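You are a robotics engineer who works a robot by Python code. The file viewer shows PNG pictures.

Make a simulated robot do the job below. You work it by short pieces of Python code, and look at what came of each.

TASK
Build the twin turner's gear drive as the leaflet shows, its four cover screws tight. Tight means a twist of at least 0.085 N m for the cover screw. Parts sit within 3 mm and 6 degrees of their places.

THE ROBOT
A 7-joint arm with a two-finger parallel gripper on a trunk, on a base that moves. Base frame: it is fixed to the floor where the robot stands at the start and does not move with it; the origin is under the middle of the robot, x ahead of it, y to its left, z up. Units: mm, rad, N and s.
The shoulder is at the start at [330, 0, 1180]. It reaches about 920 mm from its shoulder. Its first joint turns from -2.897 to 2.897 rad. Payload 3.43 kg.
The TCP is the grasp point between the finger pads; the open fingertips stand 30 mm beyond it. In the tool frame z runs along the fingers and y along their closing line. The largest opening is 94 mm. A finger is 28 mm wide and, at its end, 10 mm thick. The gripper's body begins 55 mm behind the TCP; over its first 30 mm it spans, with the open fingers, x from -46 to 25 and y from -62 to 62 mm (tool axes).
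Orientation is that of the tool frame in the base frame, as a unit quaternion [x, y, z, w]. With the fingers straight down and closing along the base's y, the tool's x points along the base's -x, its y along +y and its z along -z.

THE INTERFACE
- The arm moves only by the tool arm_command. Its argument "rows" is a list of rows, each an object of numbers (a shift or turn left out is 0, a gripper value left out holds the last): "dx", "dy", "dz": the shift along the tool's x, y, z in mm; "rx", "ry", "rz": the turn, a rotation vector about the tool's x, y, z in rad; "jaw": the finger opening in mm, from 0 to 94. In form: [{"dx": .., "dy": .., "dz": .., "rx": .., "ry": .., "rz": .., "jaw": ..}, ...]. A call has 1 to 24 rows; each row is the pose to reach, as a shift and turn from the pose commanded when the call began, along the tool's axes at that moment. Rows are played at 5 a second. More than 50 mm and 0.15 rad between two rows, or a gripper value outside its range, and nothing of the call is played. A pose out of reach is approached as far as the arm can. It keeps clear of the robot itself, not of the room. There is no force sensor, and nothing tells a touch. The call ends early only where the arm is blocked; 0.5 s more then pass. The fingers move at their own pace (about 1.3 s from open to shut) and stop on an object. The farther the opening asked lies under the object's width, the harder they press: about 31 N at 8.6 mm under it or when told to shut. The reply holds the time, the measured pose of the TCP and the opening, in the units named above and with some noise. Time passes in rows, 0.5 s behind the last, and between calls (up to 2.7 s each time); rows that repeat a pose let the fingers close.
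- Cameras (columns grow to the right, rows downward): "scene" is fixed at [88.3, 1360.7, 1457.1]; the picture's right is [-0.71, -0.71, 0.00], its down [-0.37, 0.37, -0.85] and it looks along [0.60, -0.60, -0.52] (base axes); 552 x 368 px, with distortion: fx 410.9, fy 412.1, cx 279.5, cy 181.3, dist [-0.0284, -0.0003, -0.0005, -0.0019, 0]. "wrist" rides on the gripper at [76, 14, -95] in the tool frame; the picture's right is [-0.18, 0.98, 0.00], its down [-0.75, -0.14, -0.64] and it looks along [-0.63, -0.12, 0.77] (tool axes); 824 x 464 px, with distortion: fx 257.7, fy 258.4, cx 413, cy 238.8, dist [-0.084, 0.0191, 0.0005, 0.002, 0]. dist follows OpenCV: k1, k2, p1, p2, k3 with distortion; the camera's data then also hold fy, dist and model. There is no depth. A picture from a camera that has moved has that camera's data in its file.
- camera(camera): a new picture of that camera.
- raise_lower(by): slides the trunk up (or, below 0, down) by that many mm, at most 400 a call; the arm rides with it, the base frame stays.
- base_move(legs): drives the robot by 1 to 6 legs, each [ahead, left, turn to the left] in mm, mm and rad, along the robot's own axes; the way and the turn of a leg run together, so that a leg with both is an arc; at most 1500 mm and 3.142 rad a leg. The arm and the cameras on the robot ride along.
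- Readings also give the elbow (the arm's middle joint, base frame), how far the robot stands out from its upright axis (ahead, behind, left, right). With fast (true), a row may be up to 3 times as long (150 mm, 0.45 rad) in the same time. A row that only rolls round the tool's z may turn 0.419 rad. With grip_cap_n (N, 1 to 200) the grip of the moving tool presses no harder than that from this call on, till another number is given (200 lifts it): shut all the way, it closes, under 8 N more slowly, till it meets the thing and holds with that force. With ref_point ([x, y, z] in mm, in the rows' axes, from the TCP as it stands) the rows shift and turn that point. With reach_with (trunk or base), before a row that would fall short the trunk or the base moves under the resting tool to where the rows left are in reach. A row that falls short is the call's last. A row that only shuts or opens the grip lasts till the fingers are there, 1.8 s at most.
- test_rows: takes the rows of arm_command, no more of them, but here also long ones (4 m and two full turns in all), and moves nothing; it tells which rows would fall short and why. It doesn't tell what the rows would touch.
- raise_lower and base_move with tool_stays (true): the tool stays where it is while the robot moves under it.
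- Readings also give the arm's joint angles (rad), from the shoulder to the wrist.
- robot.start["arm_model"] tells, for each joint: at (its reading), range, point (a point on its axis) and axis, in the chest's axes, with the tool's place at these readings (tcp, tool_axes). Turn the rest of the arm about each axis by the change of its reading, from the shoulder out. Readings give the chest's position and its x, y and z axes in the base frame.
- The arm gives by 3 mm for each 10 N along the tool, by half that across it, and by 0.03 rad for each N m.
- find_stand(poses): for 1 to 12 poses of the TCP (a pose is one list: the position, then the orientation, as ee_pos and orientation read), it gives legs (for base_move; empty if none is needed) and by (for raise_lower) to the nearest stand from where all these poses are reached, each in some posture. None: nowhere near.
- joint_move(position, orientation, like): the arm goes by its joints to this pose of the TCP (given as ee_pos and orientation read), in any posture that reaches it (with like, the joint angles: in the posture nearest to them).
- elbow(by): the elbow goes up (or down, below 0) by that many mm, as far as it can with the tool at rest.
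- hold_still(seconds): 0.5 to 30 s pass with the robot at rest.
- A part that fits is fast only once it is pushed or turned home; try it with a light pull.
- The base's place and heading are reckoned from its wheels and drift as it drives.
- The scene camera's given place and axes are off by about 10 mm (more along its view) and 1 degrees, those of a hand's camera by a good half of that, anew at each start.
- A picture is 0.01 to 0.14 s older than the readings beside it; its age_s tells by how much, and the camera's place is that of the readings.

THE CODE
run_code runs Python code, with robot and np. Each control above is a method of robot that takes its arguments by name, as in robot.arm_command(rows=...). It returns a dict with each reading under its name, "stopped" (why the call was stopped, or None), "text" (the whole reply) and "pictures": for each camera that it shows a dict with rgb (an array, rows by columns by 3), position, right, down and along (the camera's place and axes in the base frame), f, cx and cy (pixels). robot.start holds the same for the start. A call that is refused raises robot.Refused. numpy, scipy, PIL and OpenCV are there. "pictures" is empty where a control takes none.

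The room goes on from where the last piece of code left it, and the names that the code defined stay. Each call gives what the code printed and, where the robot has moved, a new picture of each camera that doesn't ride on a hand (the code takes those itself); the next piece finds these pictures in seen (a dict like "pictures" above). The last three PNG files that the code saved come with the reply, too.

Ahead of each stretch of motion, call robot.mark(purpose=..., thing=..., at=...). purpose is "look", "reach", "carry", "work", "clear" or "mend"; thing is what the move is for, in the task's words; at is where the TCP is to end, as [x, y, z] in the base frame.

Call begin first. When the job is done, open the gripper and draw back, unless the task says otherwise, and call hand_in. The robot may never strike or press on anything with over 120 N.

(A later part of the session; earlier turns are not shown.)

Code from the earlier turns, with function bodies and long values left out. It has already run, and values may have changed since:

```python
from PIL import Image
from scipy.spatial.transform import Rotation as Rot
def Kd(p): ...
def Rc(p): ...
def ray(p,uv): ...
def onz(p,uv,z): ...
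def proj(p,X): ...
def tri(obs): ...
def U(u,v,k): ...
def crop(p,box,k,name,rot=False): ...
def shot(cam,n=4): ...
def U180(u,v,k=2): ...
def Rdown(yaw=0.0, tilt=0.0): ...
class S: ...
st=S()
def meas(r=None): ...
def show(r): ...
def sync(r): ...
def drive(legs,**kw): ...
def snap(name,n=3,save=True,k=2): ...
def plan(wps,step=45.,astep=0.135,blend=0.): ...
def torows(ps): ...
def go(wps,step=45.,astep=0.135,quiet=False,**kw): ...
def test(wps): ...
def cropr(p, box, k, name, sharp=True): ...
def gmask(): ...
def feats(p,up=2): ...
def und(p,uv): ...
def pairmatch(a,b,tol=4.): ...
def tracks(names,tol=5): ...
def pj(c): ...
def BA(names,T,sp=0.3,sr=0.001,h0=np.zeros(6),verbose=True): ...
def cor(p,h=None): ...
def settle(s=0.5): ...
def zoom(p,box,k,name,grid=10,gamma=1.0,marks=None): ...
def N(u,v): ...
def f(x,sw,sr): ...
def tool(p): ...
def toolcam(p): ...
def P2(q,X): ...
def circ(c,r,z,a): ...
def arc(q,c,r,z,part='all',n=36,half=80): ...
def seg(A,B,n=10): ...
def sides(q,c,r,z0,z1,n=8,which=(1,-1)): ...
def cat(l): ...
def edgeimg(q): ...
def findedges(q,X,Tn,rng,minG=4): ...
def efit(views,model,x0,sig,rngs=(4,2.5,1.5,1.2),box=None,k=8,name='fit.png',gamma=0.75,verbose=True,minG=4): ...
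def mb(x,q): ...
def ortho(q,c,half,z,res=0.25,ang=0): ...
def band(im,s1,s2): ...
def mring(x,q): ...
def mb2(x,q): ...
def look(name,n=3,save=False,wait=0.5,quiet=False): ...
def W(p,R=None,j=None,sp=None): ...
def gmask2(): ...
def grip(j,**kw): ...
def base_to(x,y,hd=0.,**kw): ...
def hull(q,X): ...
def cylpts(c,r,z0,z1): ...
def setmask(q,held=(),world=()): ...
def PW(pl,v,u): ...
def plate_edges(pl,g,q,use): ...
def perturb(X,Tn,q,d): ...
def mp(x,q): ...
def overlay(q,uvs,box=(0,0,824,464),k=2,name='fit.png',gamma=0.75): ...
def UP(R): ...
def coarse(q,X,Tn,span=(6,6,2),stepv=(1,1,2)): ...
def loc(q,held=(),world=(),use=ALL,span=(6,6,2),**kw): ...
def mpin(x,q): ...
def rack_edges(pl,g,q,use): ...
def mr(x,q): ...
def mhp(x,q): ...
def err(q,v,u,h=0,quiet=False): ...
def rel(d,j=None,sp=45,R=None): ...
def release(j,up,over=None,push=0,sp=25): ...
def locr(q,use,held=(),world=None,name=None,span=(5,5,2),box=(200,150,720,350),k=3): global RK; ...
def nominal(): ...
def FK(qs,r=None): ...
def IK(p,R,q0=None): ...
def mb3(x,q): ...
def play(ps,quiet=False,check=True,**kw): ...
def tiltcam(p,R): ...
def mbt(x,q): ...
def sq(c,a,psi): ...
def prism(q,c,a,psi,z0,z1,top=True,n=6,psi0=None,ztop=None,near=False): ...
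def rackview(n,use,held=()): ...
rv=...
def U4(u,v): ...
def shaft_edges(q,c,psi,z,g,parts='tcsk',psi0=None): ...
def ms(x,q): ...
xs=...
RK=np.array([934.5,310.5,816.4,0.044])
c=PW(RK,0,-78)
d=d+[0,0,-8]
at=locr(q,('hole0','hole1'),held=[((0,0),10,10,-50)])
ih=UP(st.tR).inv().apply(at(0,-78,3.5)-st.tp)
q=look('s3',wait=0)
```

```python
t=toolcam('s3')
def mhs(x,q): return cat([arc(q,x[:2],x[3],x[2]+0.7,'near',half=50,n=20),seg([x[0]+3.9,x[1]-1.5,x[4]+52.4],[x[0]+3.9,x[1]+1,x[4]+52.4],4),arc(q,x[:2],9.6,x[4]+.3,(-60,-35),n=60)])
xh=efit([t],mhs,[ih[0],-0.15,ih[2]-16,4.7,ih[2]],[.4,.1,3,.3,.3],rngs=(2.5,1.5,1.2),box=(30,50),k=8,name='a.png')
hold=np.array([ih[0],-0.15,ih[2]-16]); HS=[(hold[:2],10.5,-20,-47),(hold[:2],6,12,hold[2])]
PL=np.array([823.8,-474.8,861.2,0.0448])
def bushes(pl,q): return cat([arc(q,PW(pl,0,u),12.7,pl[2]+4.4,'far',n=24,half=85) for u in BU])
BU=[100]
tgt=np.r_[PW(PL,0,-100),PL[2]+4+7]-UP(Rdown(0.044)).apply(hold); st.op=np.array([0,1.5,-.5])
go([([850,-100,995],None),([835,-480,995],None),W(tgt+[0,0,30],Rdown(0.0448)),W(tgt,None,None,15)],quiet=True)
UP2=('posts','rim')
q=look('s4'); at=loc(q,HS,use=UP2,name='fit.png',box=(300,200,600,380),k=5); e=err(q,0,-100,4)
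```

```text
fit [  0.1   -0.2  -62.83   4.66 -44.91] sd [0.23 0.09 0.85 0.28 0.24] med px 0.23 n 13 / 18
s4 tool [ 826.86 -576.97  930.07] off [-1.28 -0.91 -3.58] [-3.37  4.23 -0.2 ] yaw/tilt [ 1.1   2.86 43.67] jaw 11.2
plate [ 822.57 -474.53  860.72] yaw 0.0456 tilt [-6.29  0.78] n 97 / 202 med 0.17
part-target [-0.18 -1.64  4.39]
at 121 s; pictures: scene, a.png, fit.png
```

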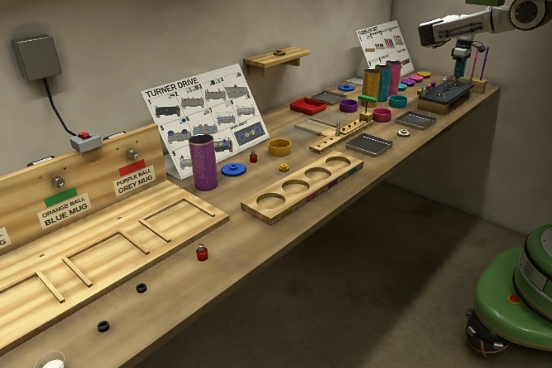

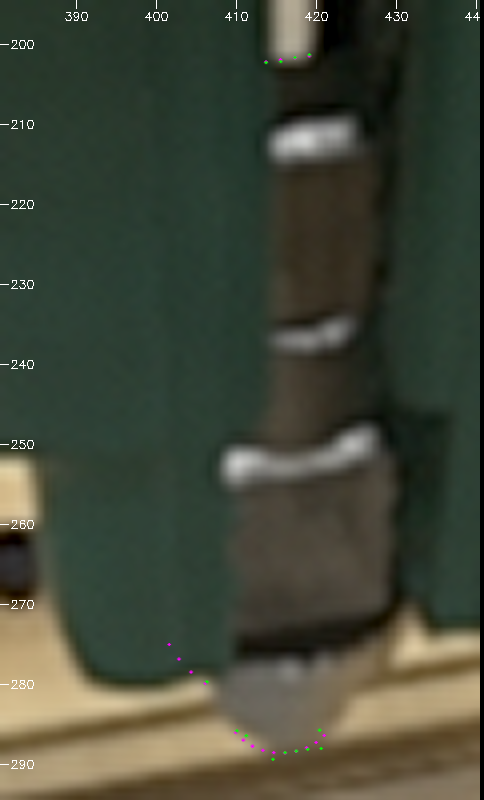

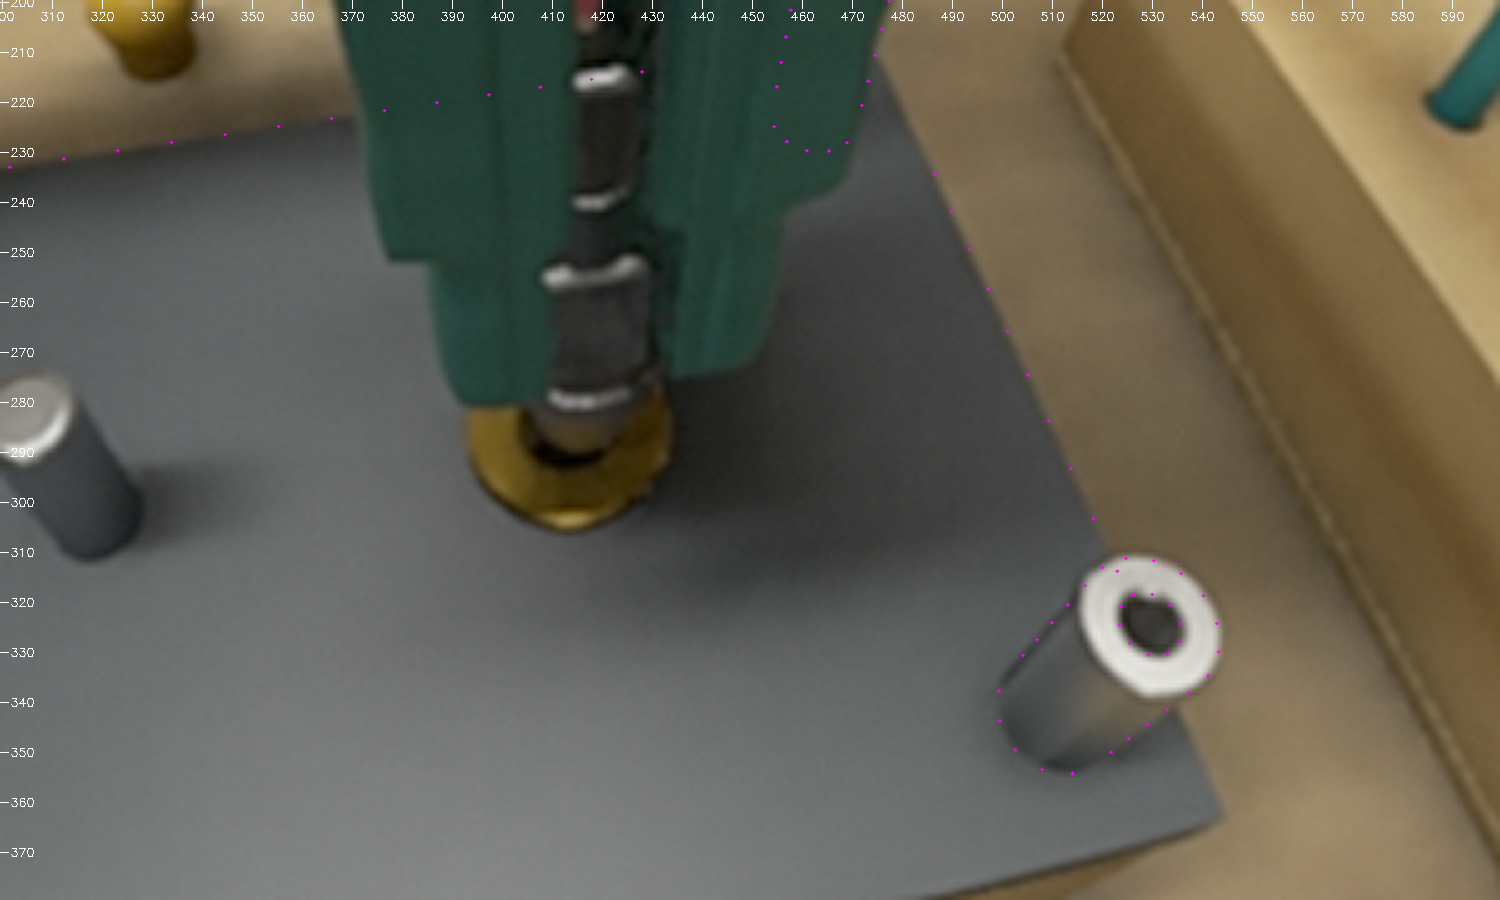

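```python
q=look('s4b'); 
Image.fromarray(np.hstack([zoom(n,(395,190,445,300),8,None,gamma=0.7) for n in('s2','s3','s4','s4b')])).save('a.png')
at=loc(q,HS,use=UP2); hold=hold+[0,0,-2.2]; e=err(q,0,-100,4)
```

```text
s4b tool [ 826.88 -576.97  930.08] off [-1.27 -0.92 -3.57] [-3.35  4.09 -0.29] yaw/tilt [ 1.12  2.72 43.58] jaw 11.2
plate [ 822.59 -474.44  860.72] yaw 0.0455 tilt [-6.71  0.96] n 97 / 202 med 0.17
part-target [-0.16 -1.67  2.21]
at 122 s; pictures: scene, a.png
```

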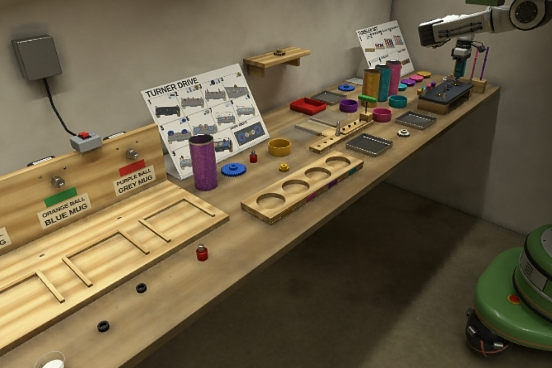

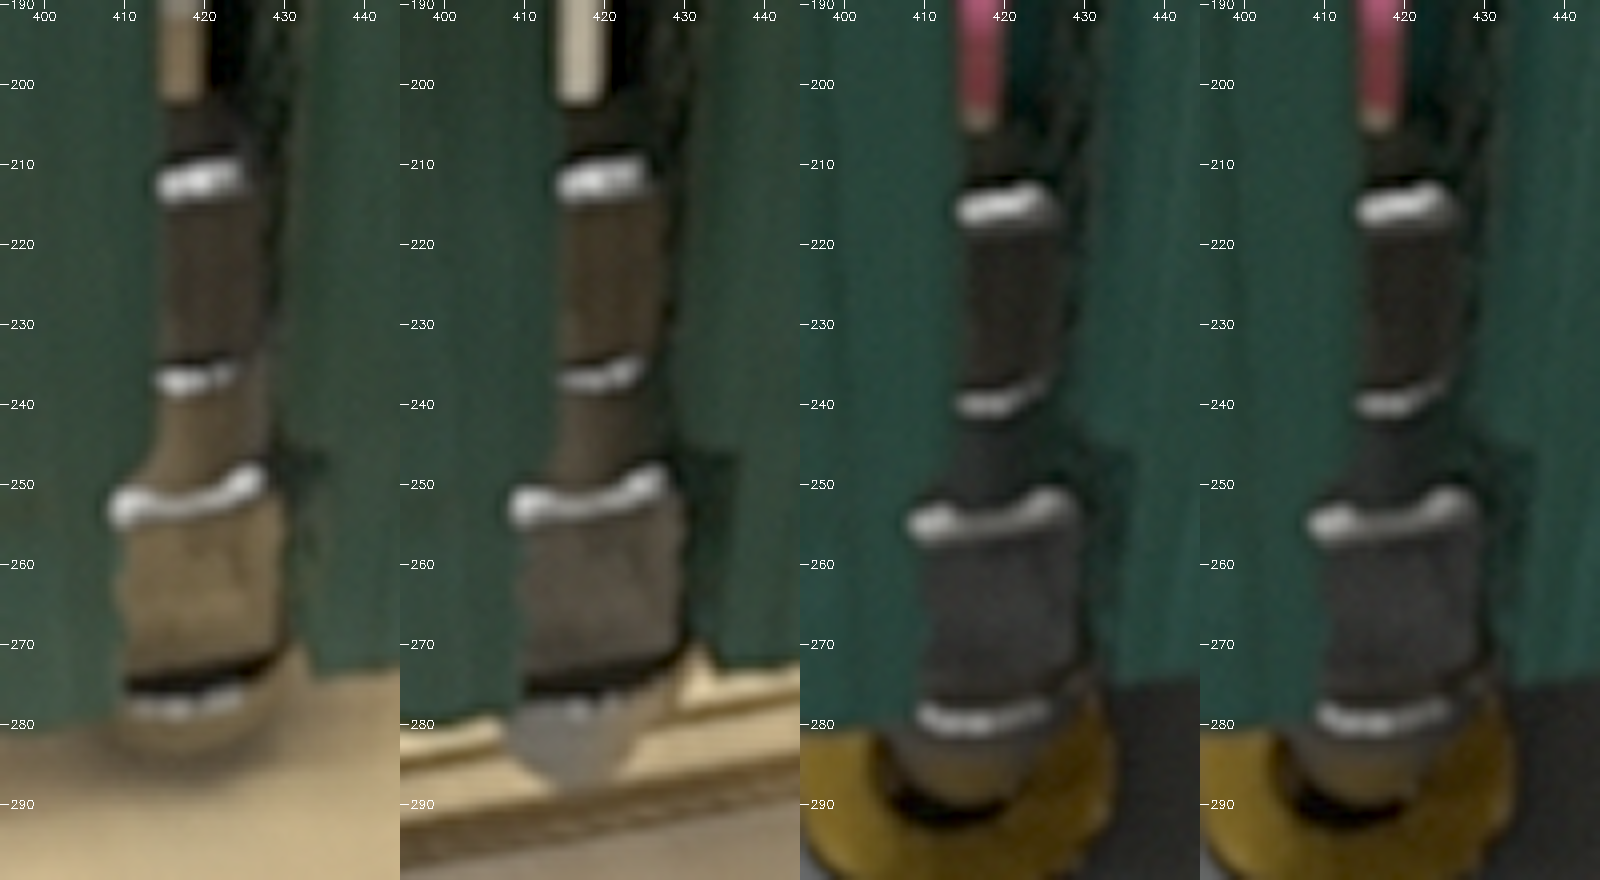

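```python
hold=hold+[-0.3,0,0]; e=err(q,0,-100,4)
robot.mark(purpose='work',thing='shaft',at=[827,-575,912])
go([rel(-e+[0,0,2.2],sp=2),rel(-e+[0,0,-4],sp=2)],quiet=True)
q=look('s5',wait=0); at=loc(q,HS,use=UP2,span=(3,3,2)); e=err(q,0,-100,4)
if e[2]<-3:
    go([rel([0,0,-20-e[2]],sp=4)],quiet=True)
    q=look('s6',wait=0); at=loc(q,HS,use=UP2,span=(3,3,2),name='fit.png',box=(300,170,600,350),k=5); e=err(q,0,-100,4)
```

```text
part-target [-0.45 -1.69  2.21]
s5 tool [ 829.17 -573.58  926.66] off [ 0.57  0.78 -0.79] [-1.37  4.12 -0.26] yaw/tilt [ 3.1   2.71 43.61] jaw 11.2
plate [ 823.8  -473.1   862.29] yaw 0.0457 tilt [-5.43  1.15] n 92 / 202 med 0.17
part-target [ 0.63  0.27 -2.76]
at 123 s; pictures: scene
```

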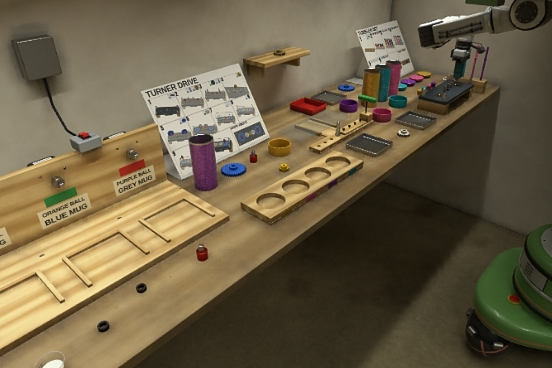

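```python
q=look('s5b'); at=loc(q,HS,use=UP2,span=(3,3,2)); e=err(q,0,-100,4)
Image.fromarray(np.hstack([zoom(n,(385,190,445,310),8,None,gamma=0.6) for n in('s4b','s5b')])).save('a.png')
```

```text
s5b tool [ 829.18 -573.58  926.66] off [ 0.58  0.79 -0.78] [-1.46  4.06 -0.13] yaw/tilt [ 3.01  2.65 43.74] jaw 11.2
plate [ 823.89 -473.1   862.34] yaw 0.0456 tilt [-5.37  1.61] n 93 / 202 med 0.07
part-target [ 0.63  0.25 -2.77]
at 124 s; pictures: scene, a.png
```

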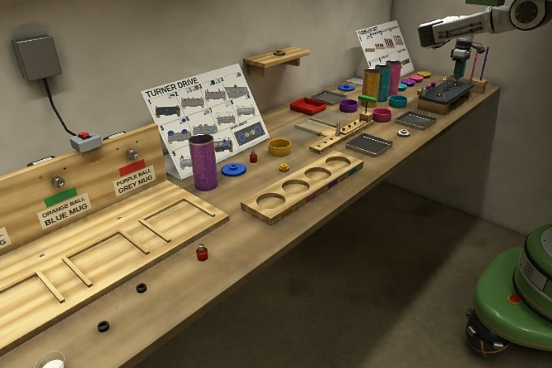

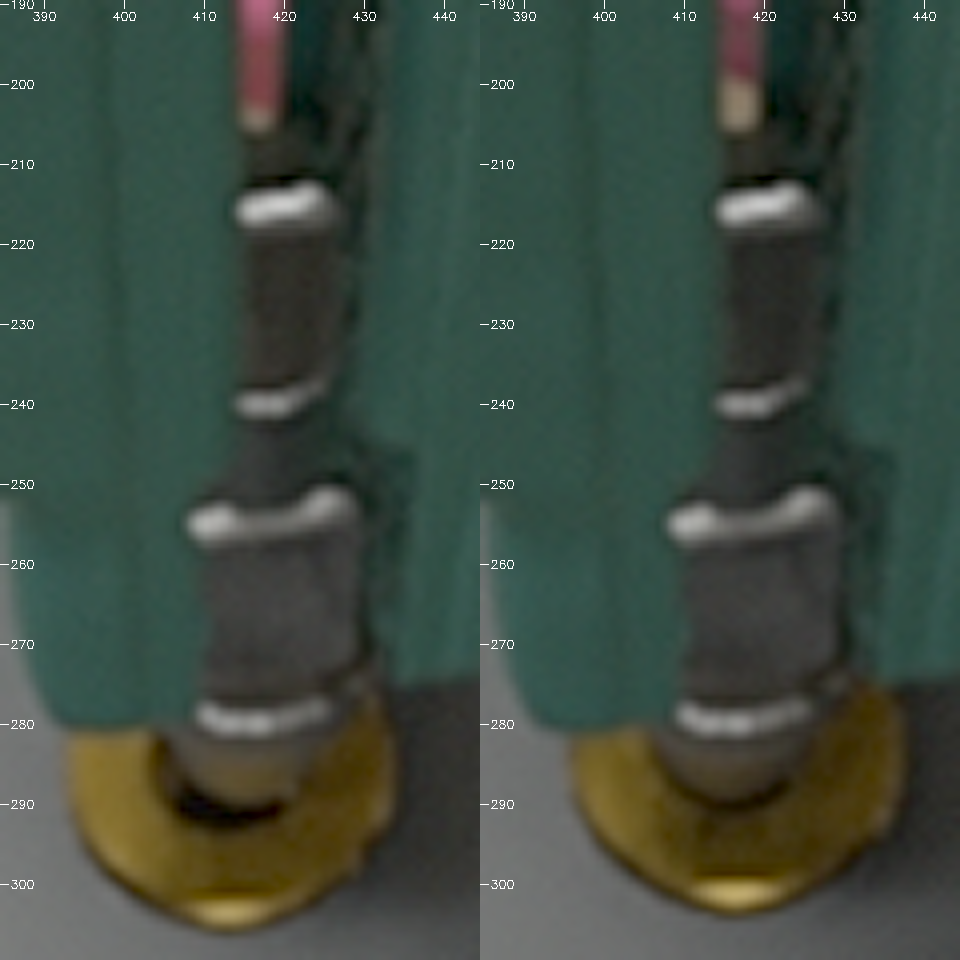

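```python
go([rel([-0.3,-0.1,-5],sp=2.5)],quiet=True)
q=look('s6',wait=0); at=loc(q,HS,use=UP2,span=(3,3,2)); e=err(q,0,-100,4)
if e[2]<-6:
    go([rel([0,0,-20-e[2]],sp=4)],quiet=True)
    q=look('s7',wait=0); at=loc(q,HS,use=UP2,span=(3,3,2),name='fit.png',box=(300,170,600,350),k=5); e=err(q,0,-100,4)
```

```text
s6 tool [ 827.7  -574.22  919.78] off [-0.6   0.25 -2.66] [-3.59  4.11  2.07] yaw/tilt [ 0.88  2.76 45.94] jaw 11.2
plate [ 823.03 -473.65  860.54] yaw 0.0479 tilt [-7.21  1.79] n 89 / 202 med 0.20
part-target [-0.21  0.27 -7.87]
s7 tool [ 828.83 -574.5   912.53] off [ 0.53 -0.03  2.22] [-5.58  2.47 -0.43] yaw/tilt [-1.15  1.15 43.45] jaw 11.2
plate [ 824.22 -474.24  862.03] yaw 0.0455 tilt [-4.98  3.14] n 84 / 202 med 0.17
part-target [  0.26   0.09 -16.49]
at 126 s; pictures: scene, fit.png
```

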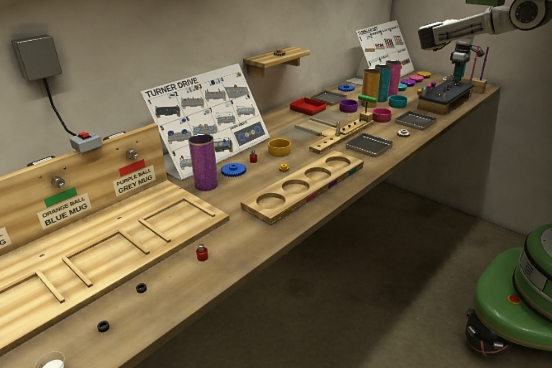

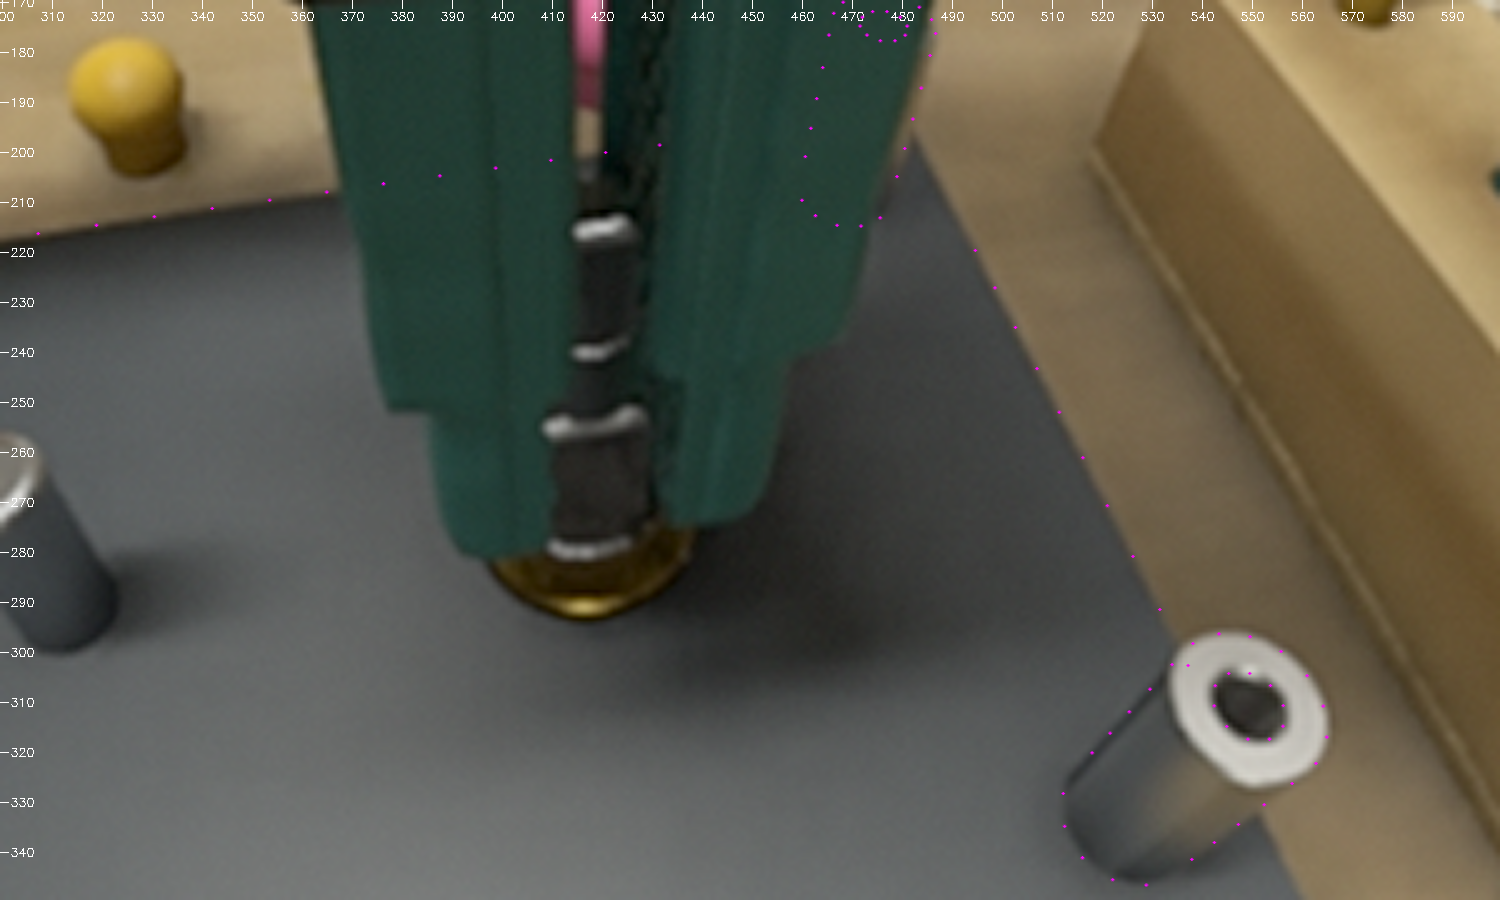

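```python
robot.mark(purpose='clear',thing='shaft',at=[828,-575,975])
go(release(22,58,5.5,push=2),quiet=True)
robot.mark(purpose='reach',thing='shaft',at=[938,194,865])
st.op=np.array([-0.5,1.5,-1]); st.oR=Rot.from_rotvec([-0.003,0.002,0]); RK=np.array([932.8,312,816.5,0.045]); c=PW(RK,0,-117)
go([([835,-480,990],None),([850,-100,985],None),([875,90,965],None),W([c[0]-5,c[1]-8,935],Rdown(0.045)),W([*c,915],Rdown(0.045),22,20)],quiet=True)
q=look('s8'); at=locr(q,('hole0','hole1','kb'),world=[(PW(RK,0,-117),10,816,872)]); d=at(0,-117.2,56.6)-st.tp+[0,0,-9]; print(d)
assert np.hypot(d[0],d[1])<6
go([rel([d[0],d[1],-8],sp=8),rel(d,sp=14),rel(d,0)],quiet=True)
q=look('s9',wait=0); at=locr(q,('hole0','hole1'),held=[((0,0),10,10,-50)],world=[]); ih=UP(st.tR).inv().apply(at(0,-117.2,3.5)-st.tp); print('collar underside in hand',ih)
robot.mark(purpose='carry',thing='shaft',at=[819,-375,925])
hold=np.array([ih[0],-0.15,ih[2]-16.3]); HS=[(hold[:2],10.5,-20,-47),(hold[:2],6,12,hold[2])]
st.op=np.array([-0.3,0,-1.5]); st.oR=Rot.from_rotvec([-0.003,0.003,0]); PL=np.array([823.5,-474,861.4,0.0455])
tgt=np.r_[PW(PL,0,100),PL[2]+4+7]-UP(Rdown(0.045)).apply(hold)
go([rel([0,0,22],sp=10),rel([0,0,80],sp=30),([875,110,985],None),([850,-100,990],None),([825,-340,985],None),W(tgt+[0,0,25],Rdown(0.0455)),W(tgt,None,None,12)],quiet=True)
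q=look('s10'); at=loc(q,HS,use=UP2,name='fit.png',box=(280,190,640,380),k=4); e=err(q,0,100,4)
Image.fromarray(np.hstack([zoom(n,(385,190,445,310),8,None,gamma=0.6) for n in('s9','s10')])).save('a.png')
```

```text
s8 tool [938.53 192.36 916.34] off [-0.04 -1.25  0.34] [-0.87  1.14 -0.93] yaw/tilt [ 2.11 -0.91 44.07] jaw 22.1
rack [933.28 310.05 817.01] yaw 0.0445 tilt [-4.63 -0.03] n 140 / 148 med 0.17
[ -0.03  -0.01 -51.67]
s9 tool [938.62 193.22 864.81] off [ 0.08 -0.39  0.49] [-0.3   0.14 -0.96] yaw/tilt [ 2.65 -1.92 44.04] jaw 11.1
rack [933.09 311.22 817.34] yaw 0.0458 tilt [-0.56  0.34] n 118 / 130 med 0.12
collar underside in hand [ -0.26   0.74 -44.  ]
s10 tool [ 818.97 -374.53  934.13] off [-0.53 -0.59 -0.06] [-0.65  3.56 -2.94] yaw/tilt [ 2.35  0.5  42.56] jaw 11.0
plate [ 823.16 -474.54  861.78] yaw 0.0460 tilt [-3.99  1.9 ] n 164 / 202 med 0.17
part-target [0.43 0.73 8.15]
at 141 s; pictures: scene, fit.png, a.png
```

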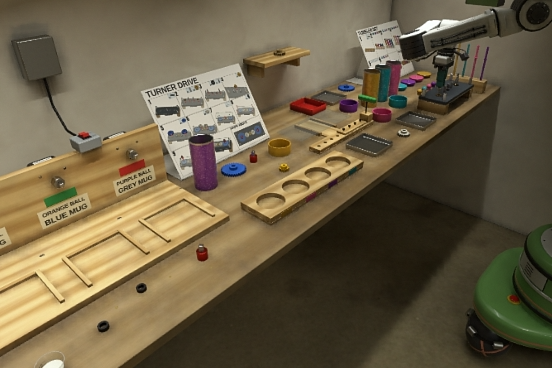

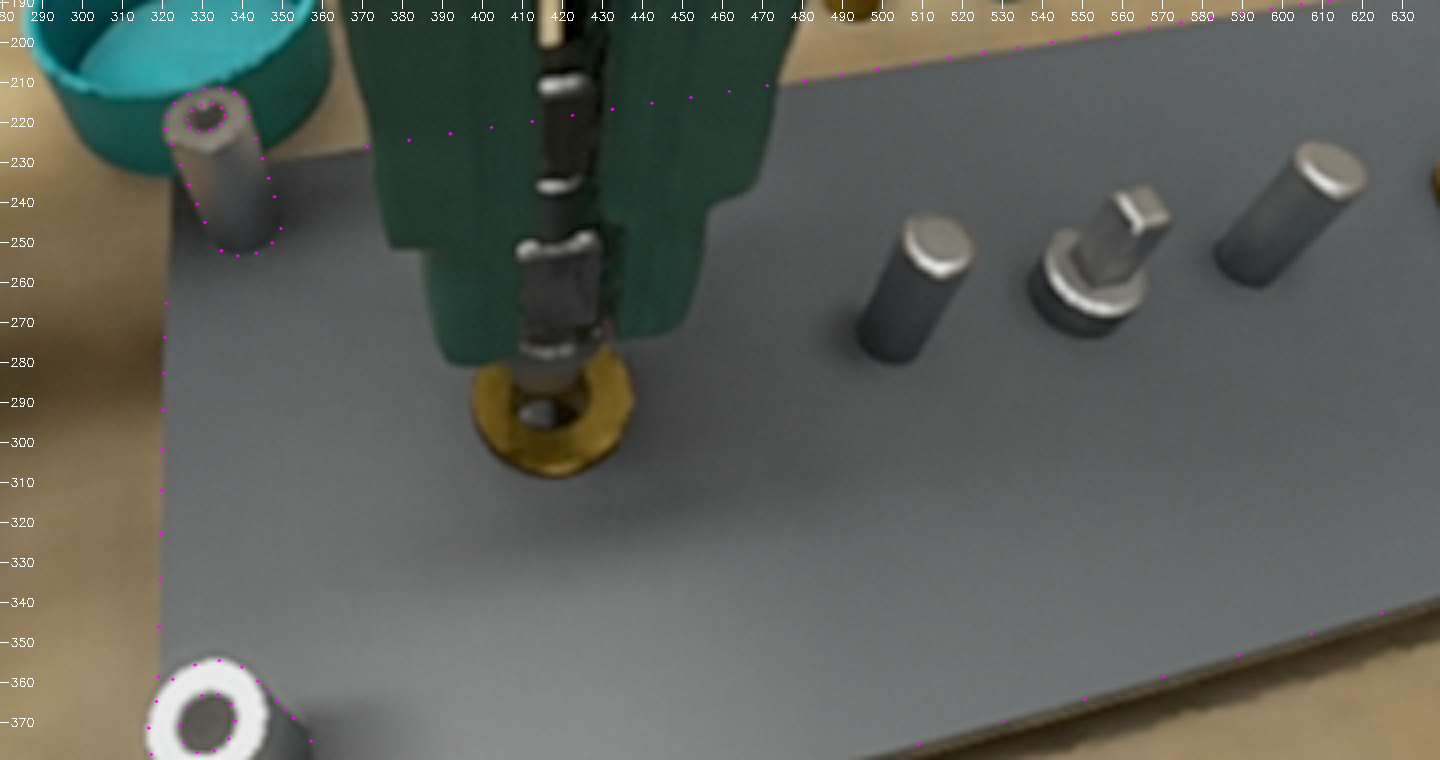

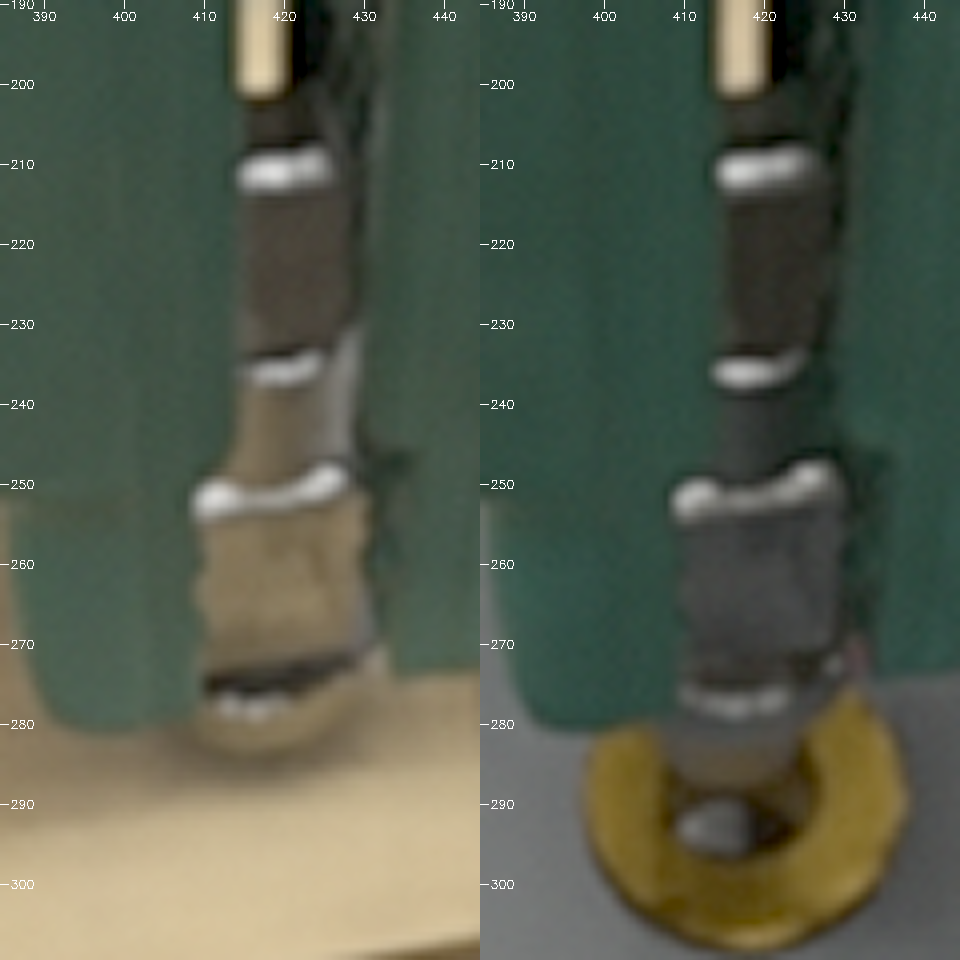

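```python
def insert(tag,q,tg,held,mid,depth,over=5,use=UP2,box=(280,170,640,380),world=(),tolm=1.8,extra=None,sp1=2):
    e=err(q,*tg,quiet=True)
    go([rel(-e+[0,0,2.2],sp=3),rel(-e+[0,0,-mid],sp=sp1)],quiet=True)
    q=look(tag+'a',wait=0,quiet=True); loc(q,held,world,use=use,span=(3,3,2),extra=extra,name='fit.png',box=box,k=4); e=err(q,*tg)
    if e[2]>-mid+tolm: print('NOT IN'); return q,False
    go([rel([0,0,-depth-over-e[2]],sp=4)],quiet=True)
    q=look(tag+'b',wait=0,quiet=True); loc(q,held,world,use=use,span=(3,3,2),extra=extra,name='fit.png',box=box,k=4); e=err(q,*tg); return q,True
robot.mark(purpose='work',thing='shaft',at=[819,-375,910])
q,ok=insert('s11',q,(0,100,4),HS,6,16.3)
```

```text
plate [ 823.43 -473.65  862.64] yaw 0.0462 tilt [-4.65  3.73] n 151 / 202 med 0.20
part-target [ 0.76  0.74 -6.7 ]
plate [ 824.51 -474.51  862.41] yaw 0.0456 tilt [-4.44  3.31] n 146 / 202 med 0.20
part-target [  0.2    0.79 -17.  ]
at 144 s; pictures: scene, fit.png
```

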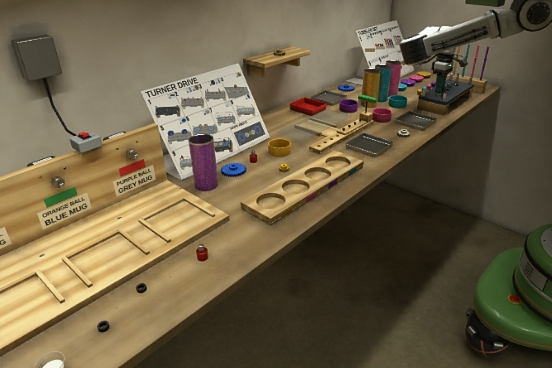

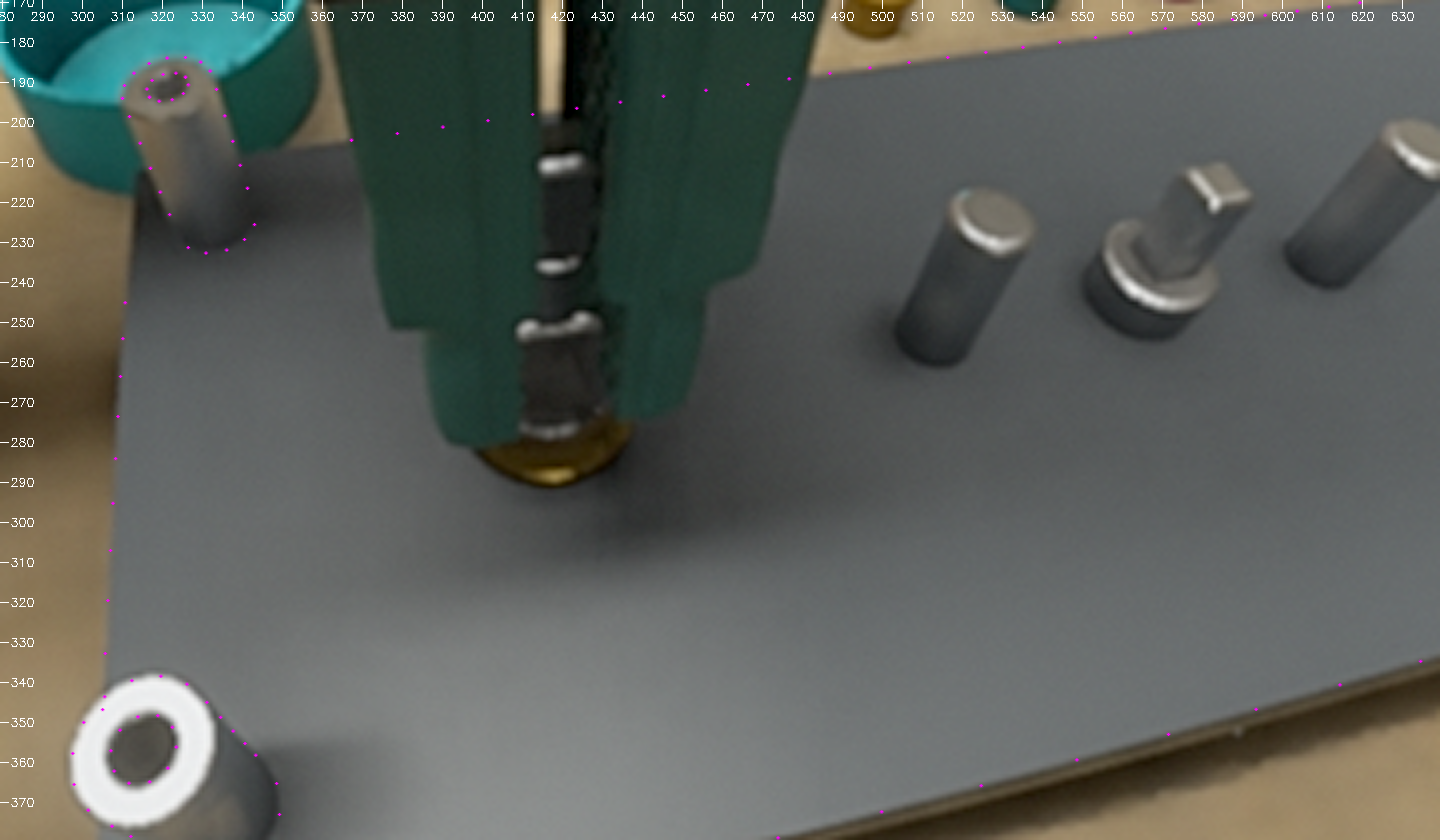

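```python
robot.mark(purpose='clear',thing='shaft',at=[819,-375,975])
go(release(24,58,4.5),quiet=True)
robot.mark(purpose='reach',thing='spacer',at=[774,1100,835])
go([([830,-330,990],None)],quiet=True); q=look('s12',wait=0,quiet=True)
go([([850,-100,990],None,36),([800,200,975],None)],quiet=True)
base_to(170,600)
q=look('k1',save=True)
```

```text
t 156.4 tcp [ 804.9 1015.8  975.1] err [ 2.3   1.88 -0.25] rerr(mrad) [-1.17  0.93 -4.71] jaw 36.1 stop None
  q [-1.71, 1.424, 1.639, 1.522, -1.426, -1.494, 0.138] elbow [476.5, 980.9, 1210.2] base [164.0, 605.1, 0.011] trunk [-461.0, 149.0]
k1 tool [ 803.17 1012.6   974.18] off [ 0.57 -1.33 -1.17] [-2.34  0.37 -4.15] yaw/tilt [ 0.82 -2.52 52.55] jaw 36.1
at 157 s; pictures: scene, k1.png
```

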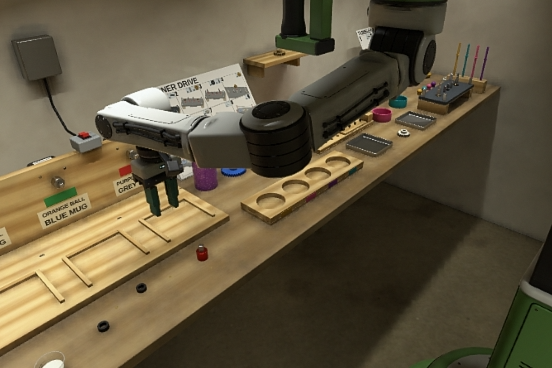

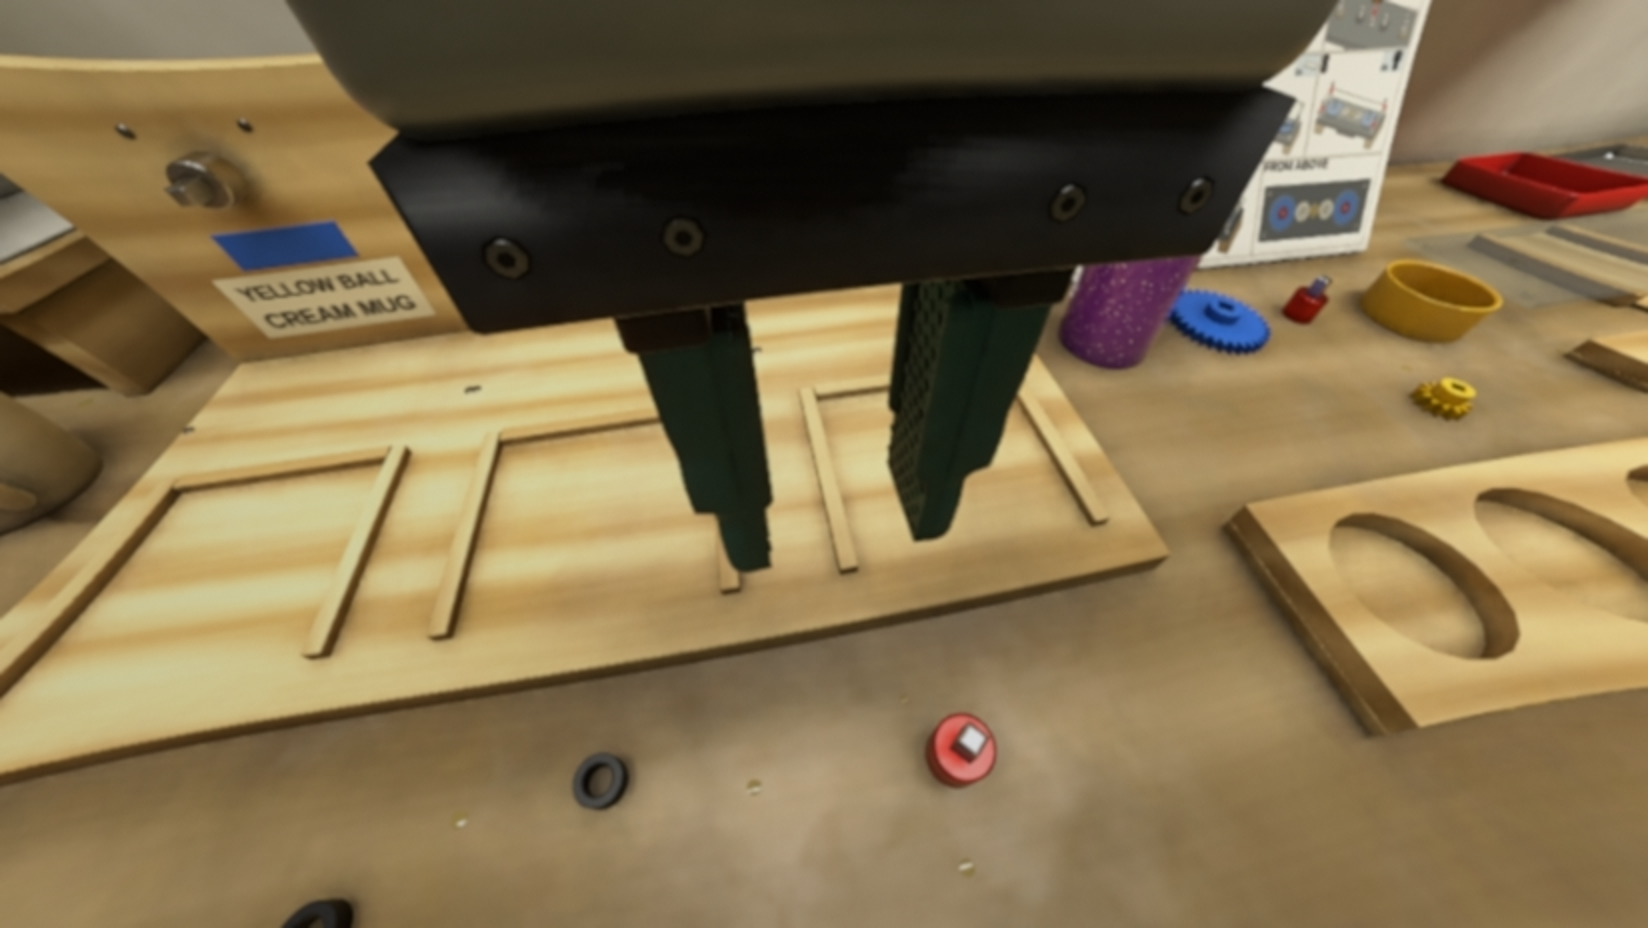

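```python
k1=q; X=onz(k1,U180(600,780),808); print(X,'other',onz(k1,U180(315,925),808),'red',onz(k1,U180(970,740),845))
go([W([X[0],X[1],880],Rdown(0.045),34)],quiet=True); k2=look('k2')
X,e=tri([(k1,U180(600,780)),(k2,P2(k2,X))])
def msp(x,q): return perturb(*cat([arc(q,x[:2],x[3],x[2]-.2,'far',half=90),arc(q,x[:2],x[3],x[2]-x[5],'near',half=75),arc(q,x[:2],x[4],x[2],'near',half=50,n=20),arc(q,x[:2],x[6],x[2]-x[5],'far',half=40,n=16)]),q,np.r_[x[7+3*q['i']:10+3*q['i']],0,0,0])
k1['i']=0;k2['i']=1; setmask(k2)
x0=np.r_[X[:2],810,11,6.3,10,6,np.zeros(6)]; d=coarse(k2,*msp(x0,k2),span=(4,4,0),stepv=(.5,.5,1)); print(d)
x=efit([k1,k2],msp,x0,[3,3,3,1,1,3,1]+[.8]*6,rngs=(3,2,1.5,1.2),box=(30,30),k=12)
```

```text
[ 766.15 1118.36  808.  ] other [ 728.11 1223.15  808.  ] red [755.62 964.61 845.  ]
k2 tool [ 769.27 1119.04  880.98] off [ 3.69 -0.64 -0.18] [-6.01 -0.19 -7.32] yaw/tilt [-3.69 -0.47 41.83] jaw 34.5
[1.5 2.5 0. ]
fit [ 765.83 1118.34  809.57   10.96    5.92    7.62    6.18    0.38    0.47
    0.43   -0.41   -0.48   -0.46] sd [0.73 0.62 1.67 0.13 0.17 0.76 0.21 0.61 0.68 0.75 0.62 0.67 0.73] med px 0.08 n 78 / 108
at 159 s; pictures: scene, fit.png
```

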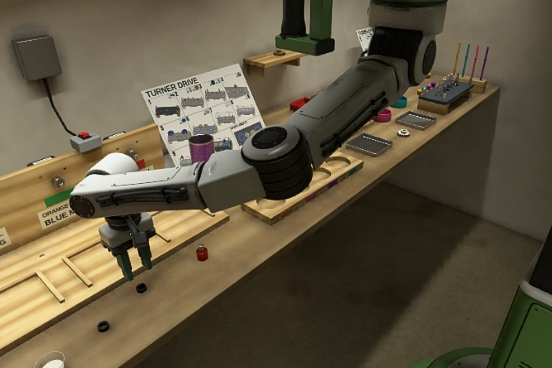

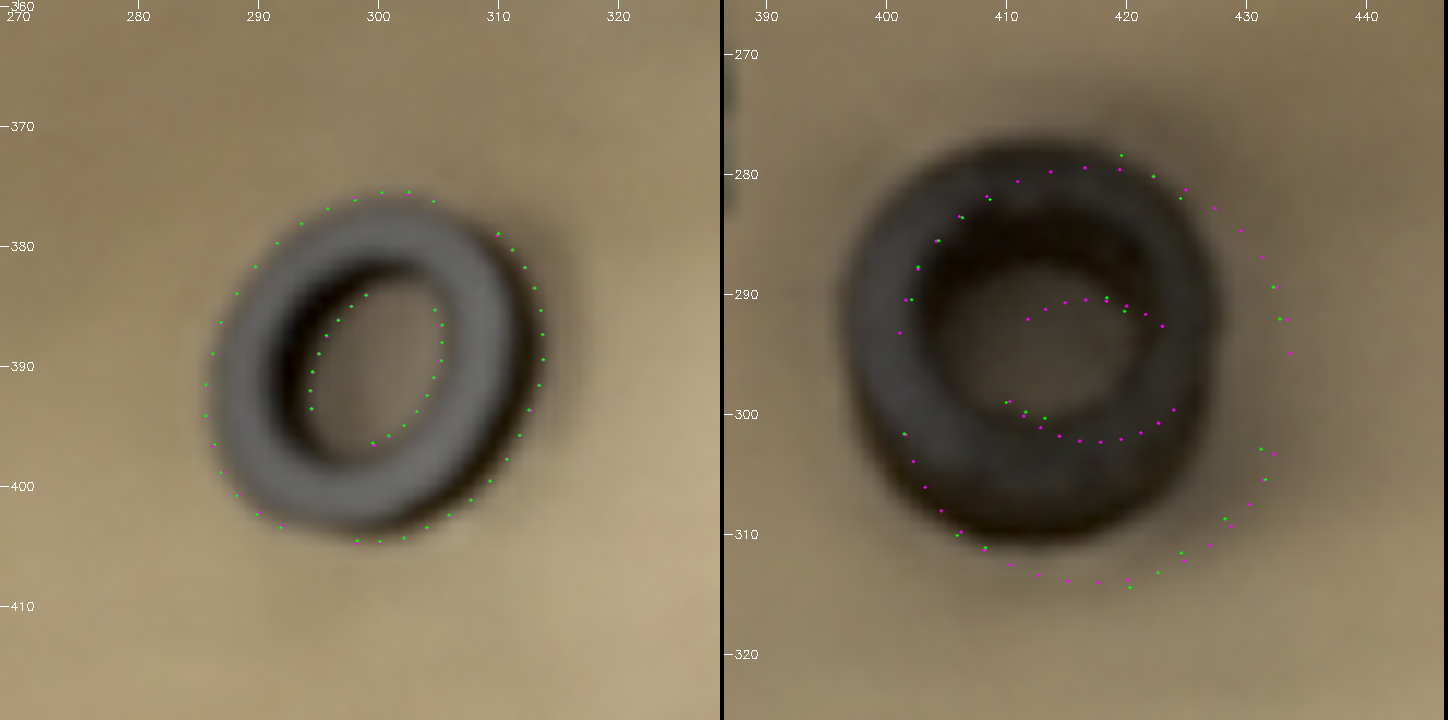

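```python
def msp1(x,q): return msp(np.r_[x[:2],x[2]+x[5],x[3:7],np.zeros(6)],q)
x=efit([k2],msp1,[767.6,1121,800.5,10.8,6,9,6.1],[3,3,0.7,1,1,3,1],rngs=(2.5,2,1.5,1.2),box=(30,30),k=12)
print(st.r['robot x, y, heading'])
```

```text
fit [ 768.02 1120.99  800.52   10.86    6.39    8.64    6.45] sd [0.36 0.09 0.69 0.15 0.18 0.68 0.22] med px 0.08 n 52 / 54
[163.9, 604.9, 0.011]
at 159 s; pictures: fit.png
```

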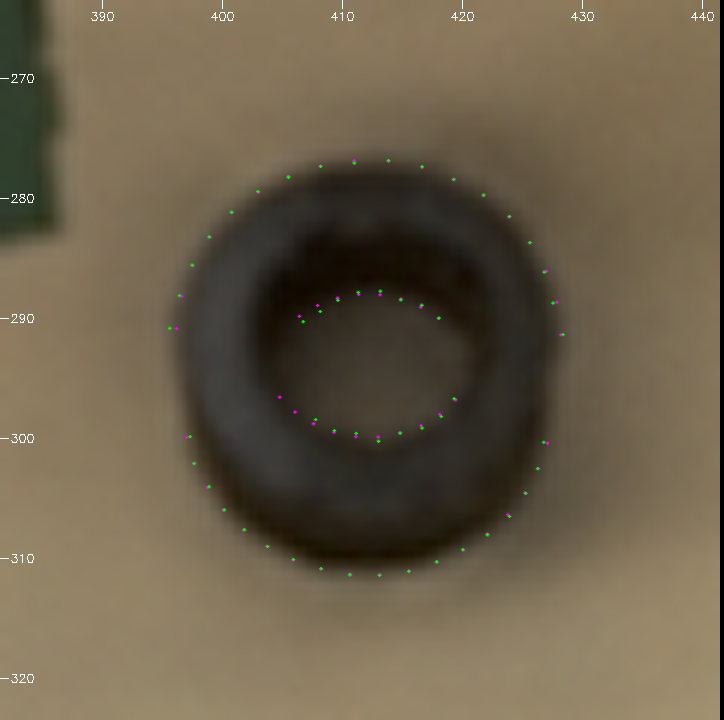

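```python
GSP=x[3:7].copy(); d=np.r_[x[:2],833.2]-st.tp
go([rel([d[0],d[1],-25],sp=15),rel(d,sp=8),rel(d,10)],quiet=True)
q=look('k3',wait=0); zg=st.tp[2]
robot.mark(purpose='carry',thing='spacer',at=[822,-437,900])
go([rel([0,0,30],sp=20),([810,1010,985],None)],quiet=True); q=look('k4',wait=0)
def mhsp(x,q): return cat([arc(q,x[:2],GSP[0],x[2]+GSP[2]-.2,'far',half=55),arc(q,x[:2],GSP[0],x[2],'near',half=55),arc(q,x[:2],GSP[1],x[2]+GSP[2],'near',half=45,n=20),arc(q,x[:2],GSP[3],x[2],'far',half=35,n=16)])
xh=efit([toolcam('k4')],mhsp,[0,-0.15,800.5-zg],[2,.12,0.9],rngs=(3,2,1.5,1.2),box=(40,35),k=10)
```

```text
k3 tool [ 767.52 1121.75  832.32] off [ 3.19  0.12 -1.06] [-5.68 -0.74 -7.6 ] yaw/tilt [-3.37 -1.03 41.55] jaw 20.6
k4 tool [ 813.23 1011.43  985.4 ] off [3.23 1.43 0.4 ] [-8.95  1.27 -7.72] yaw/tilt [-6.59  1.06 41.43] jaw 20.6
fit [  1.1   -0.16 -33.12] sd [0.22 0.08 0.33] med px 0.19 n 52 / 54
at 164 s; pictures: scene, fit.png
```

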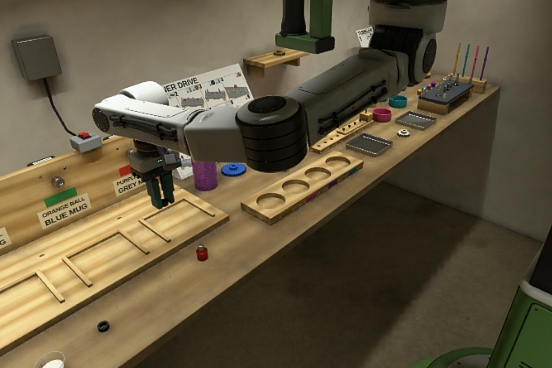

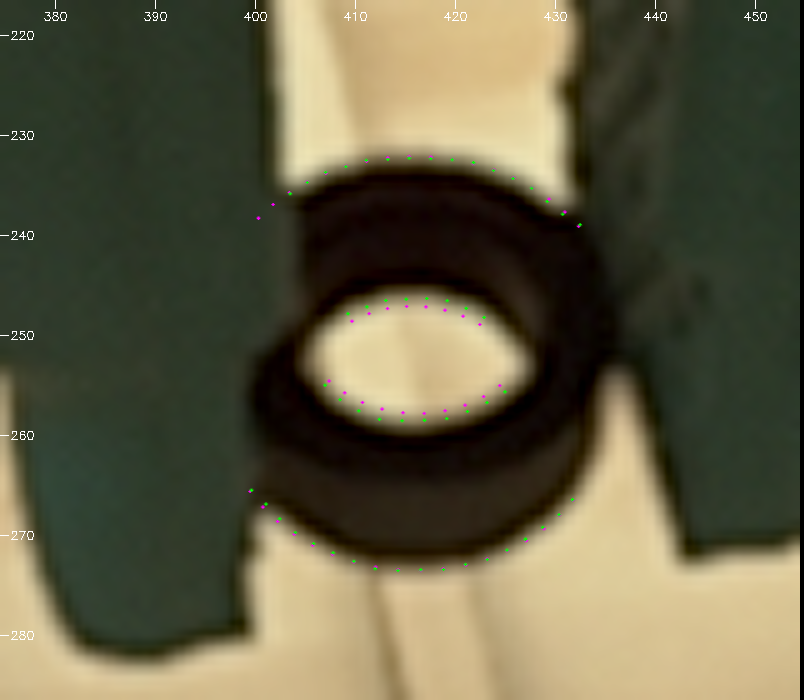

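```python
hold=np.array([0.7,-0.15,-32.8]); HK=[(hold[:2],12,-20,-34)]
def reanchor():
    "take the camera's tool pose as the commanded one"
    st.p=st.p+st.op; st.R=st.oR*st.R; st.op=np.zeros(3); st.oR=Rot.identity()
st.op=np.array([3.3,0.3,-0.3]); st.oR=Rot.from_rotvec([-0.006,0,-0.007]); reanchor()
base_to(165,-70)
SH=lambda:[(PW(PL,0,u),7,PL[2]+4,PL[2]+57) for u in(100,-100)]+[(PW(PL,0,u),5.5,PL[2],PL[2]+30) for u in(37.5,0,-37.5)]
go([([850,50,990],Rdown(0.045)),([850,-150,990],None),([828,-470,985],None),([824,-510,955],None)],quiet=True)
q=look('k5'); at=loc(q,HK,SH(),use=UP2,span=(14,14,2),name='fit.png',box=(100,180,700,464),k=2); e=err(q,0,-37.5,30)
```

```text
t 167.4 tcp [809.2 343.7 983.4] err [ 0.95  3.34 -1.41] rerr(mrad) [-0.53  0.37 -1.86] jaw 20.6 stop None
  q [-1.688, 1.431, 1.625, 1.508, -1.438, -1.51, 0.14] elbow [481.3, 313.9, 1215.1] base [162.7, -61.9, 0.013] trunk [-464.0, 146.0]
k5 tool [ 825.33 -507.21  952.88] off [ 1.33  2.79 -2.12] [-0.37 -0.94 -1.43] yaw/tilt [-0.39 -0.93 43.57] jaw 20.9
plate [ 834.02 -459.41  860.36] yaw 0.0648 tilt [0.4  0.38] n 155 / 202 med 0.20
part-target [-10.32 -10.57  29.75]
at 173 s; pictures: scene, fit.png
```

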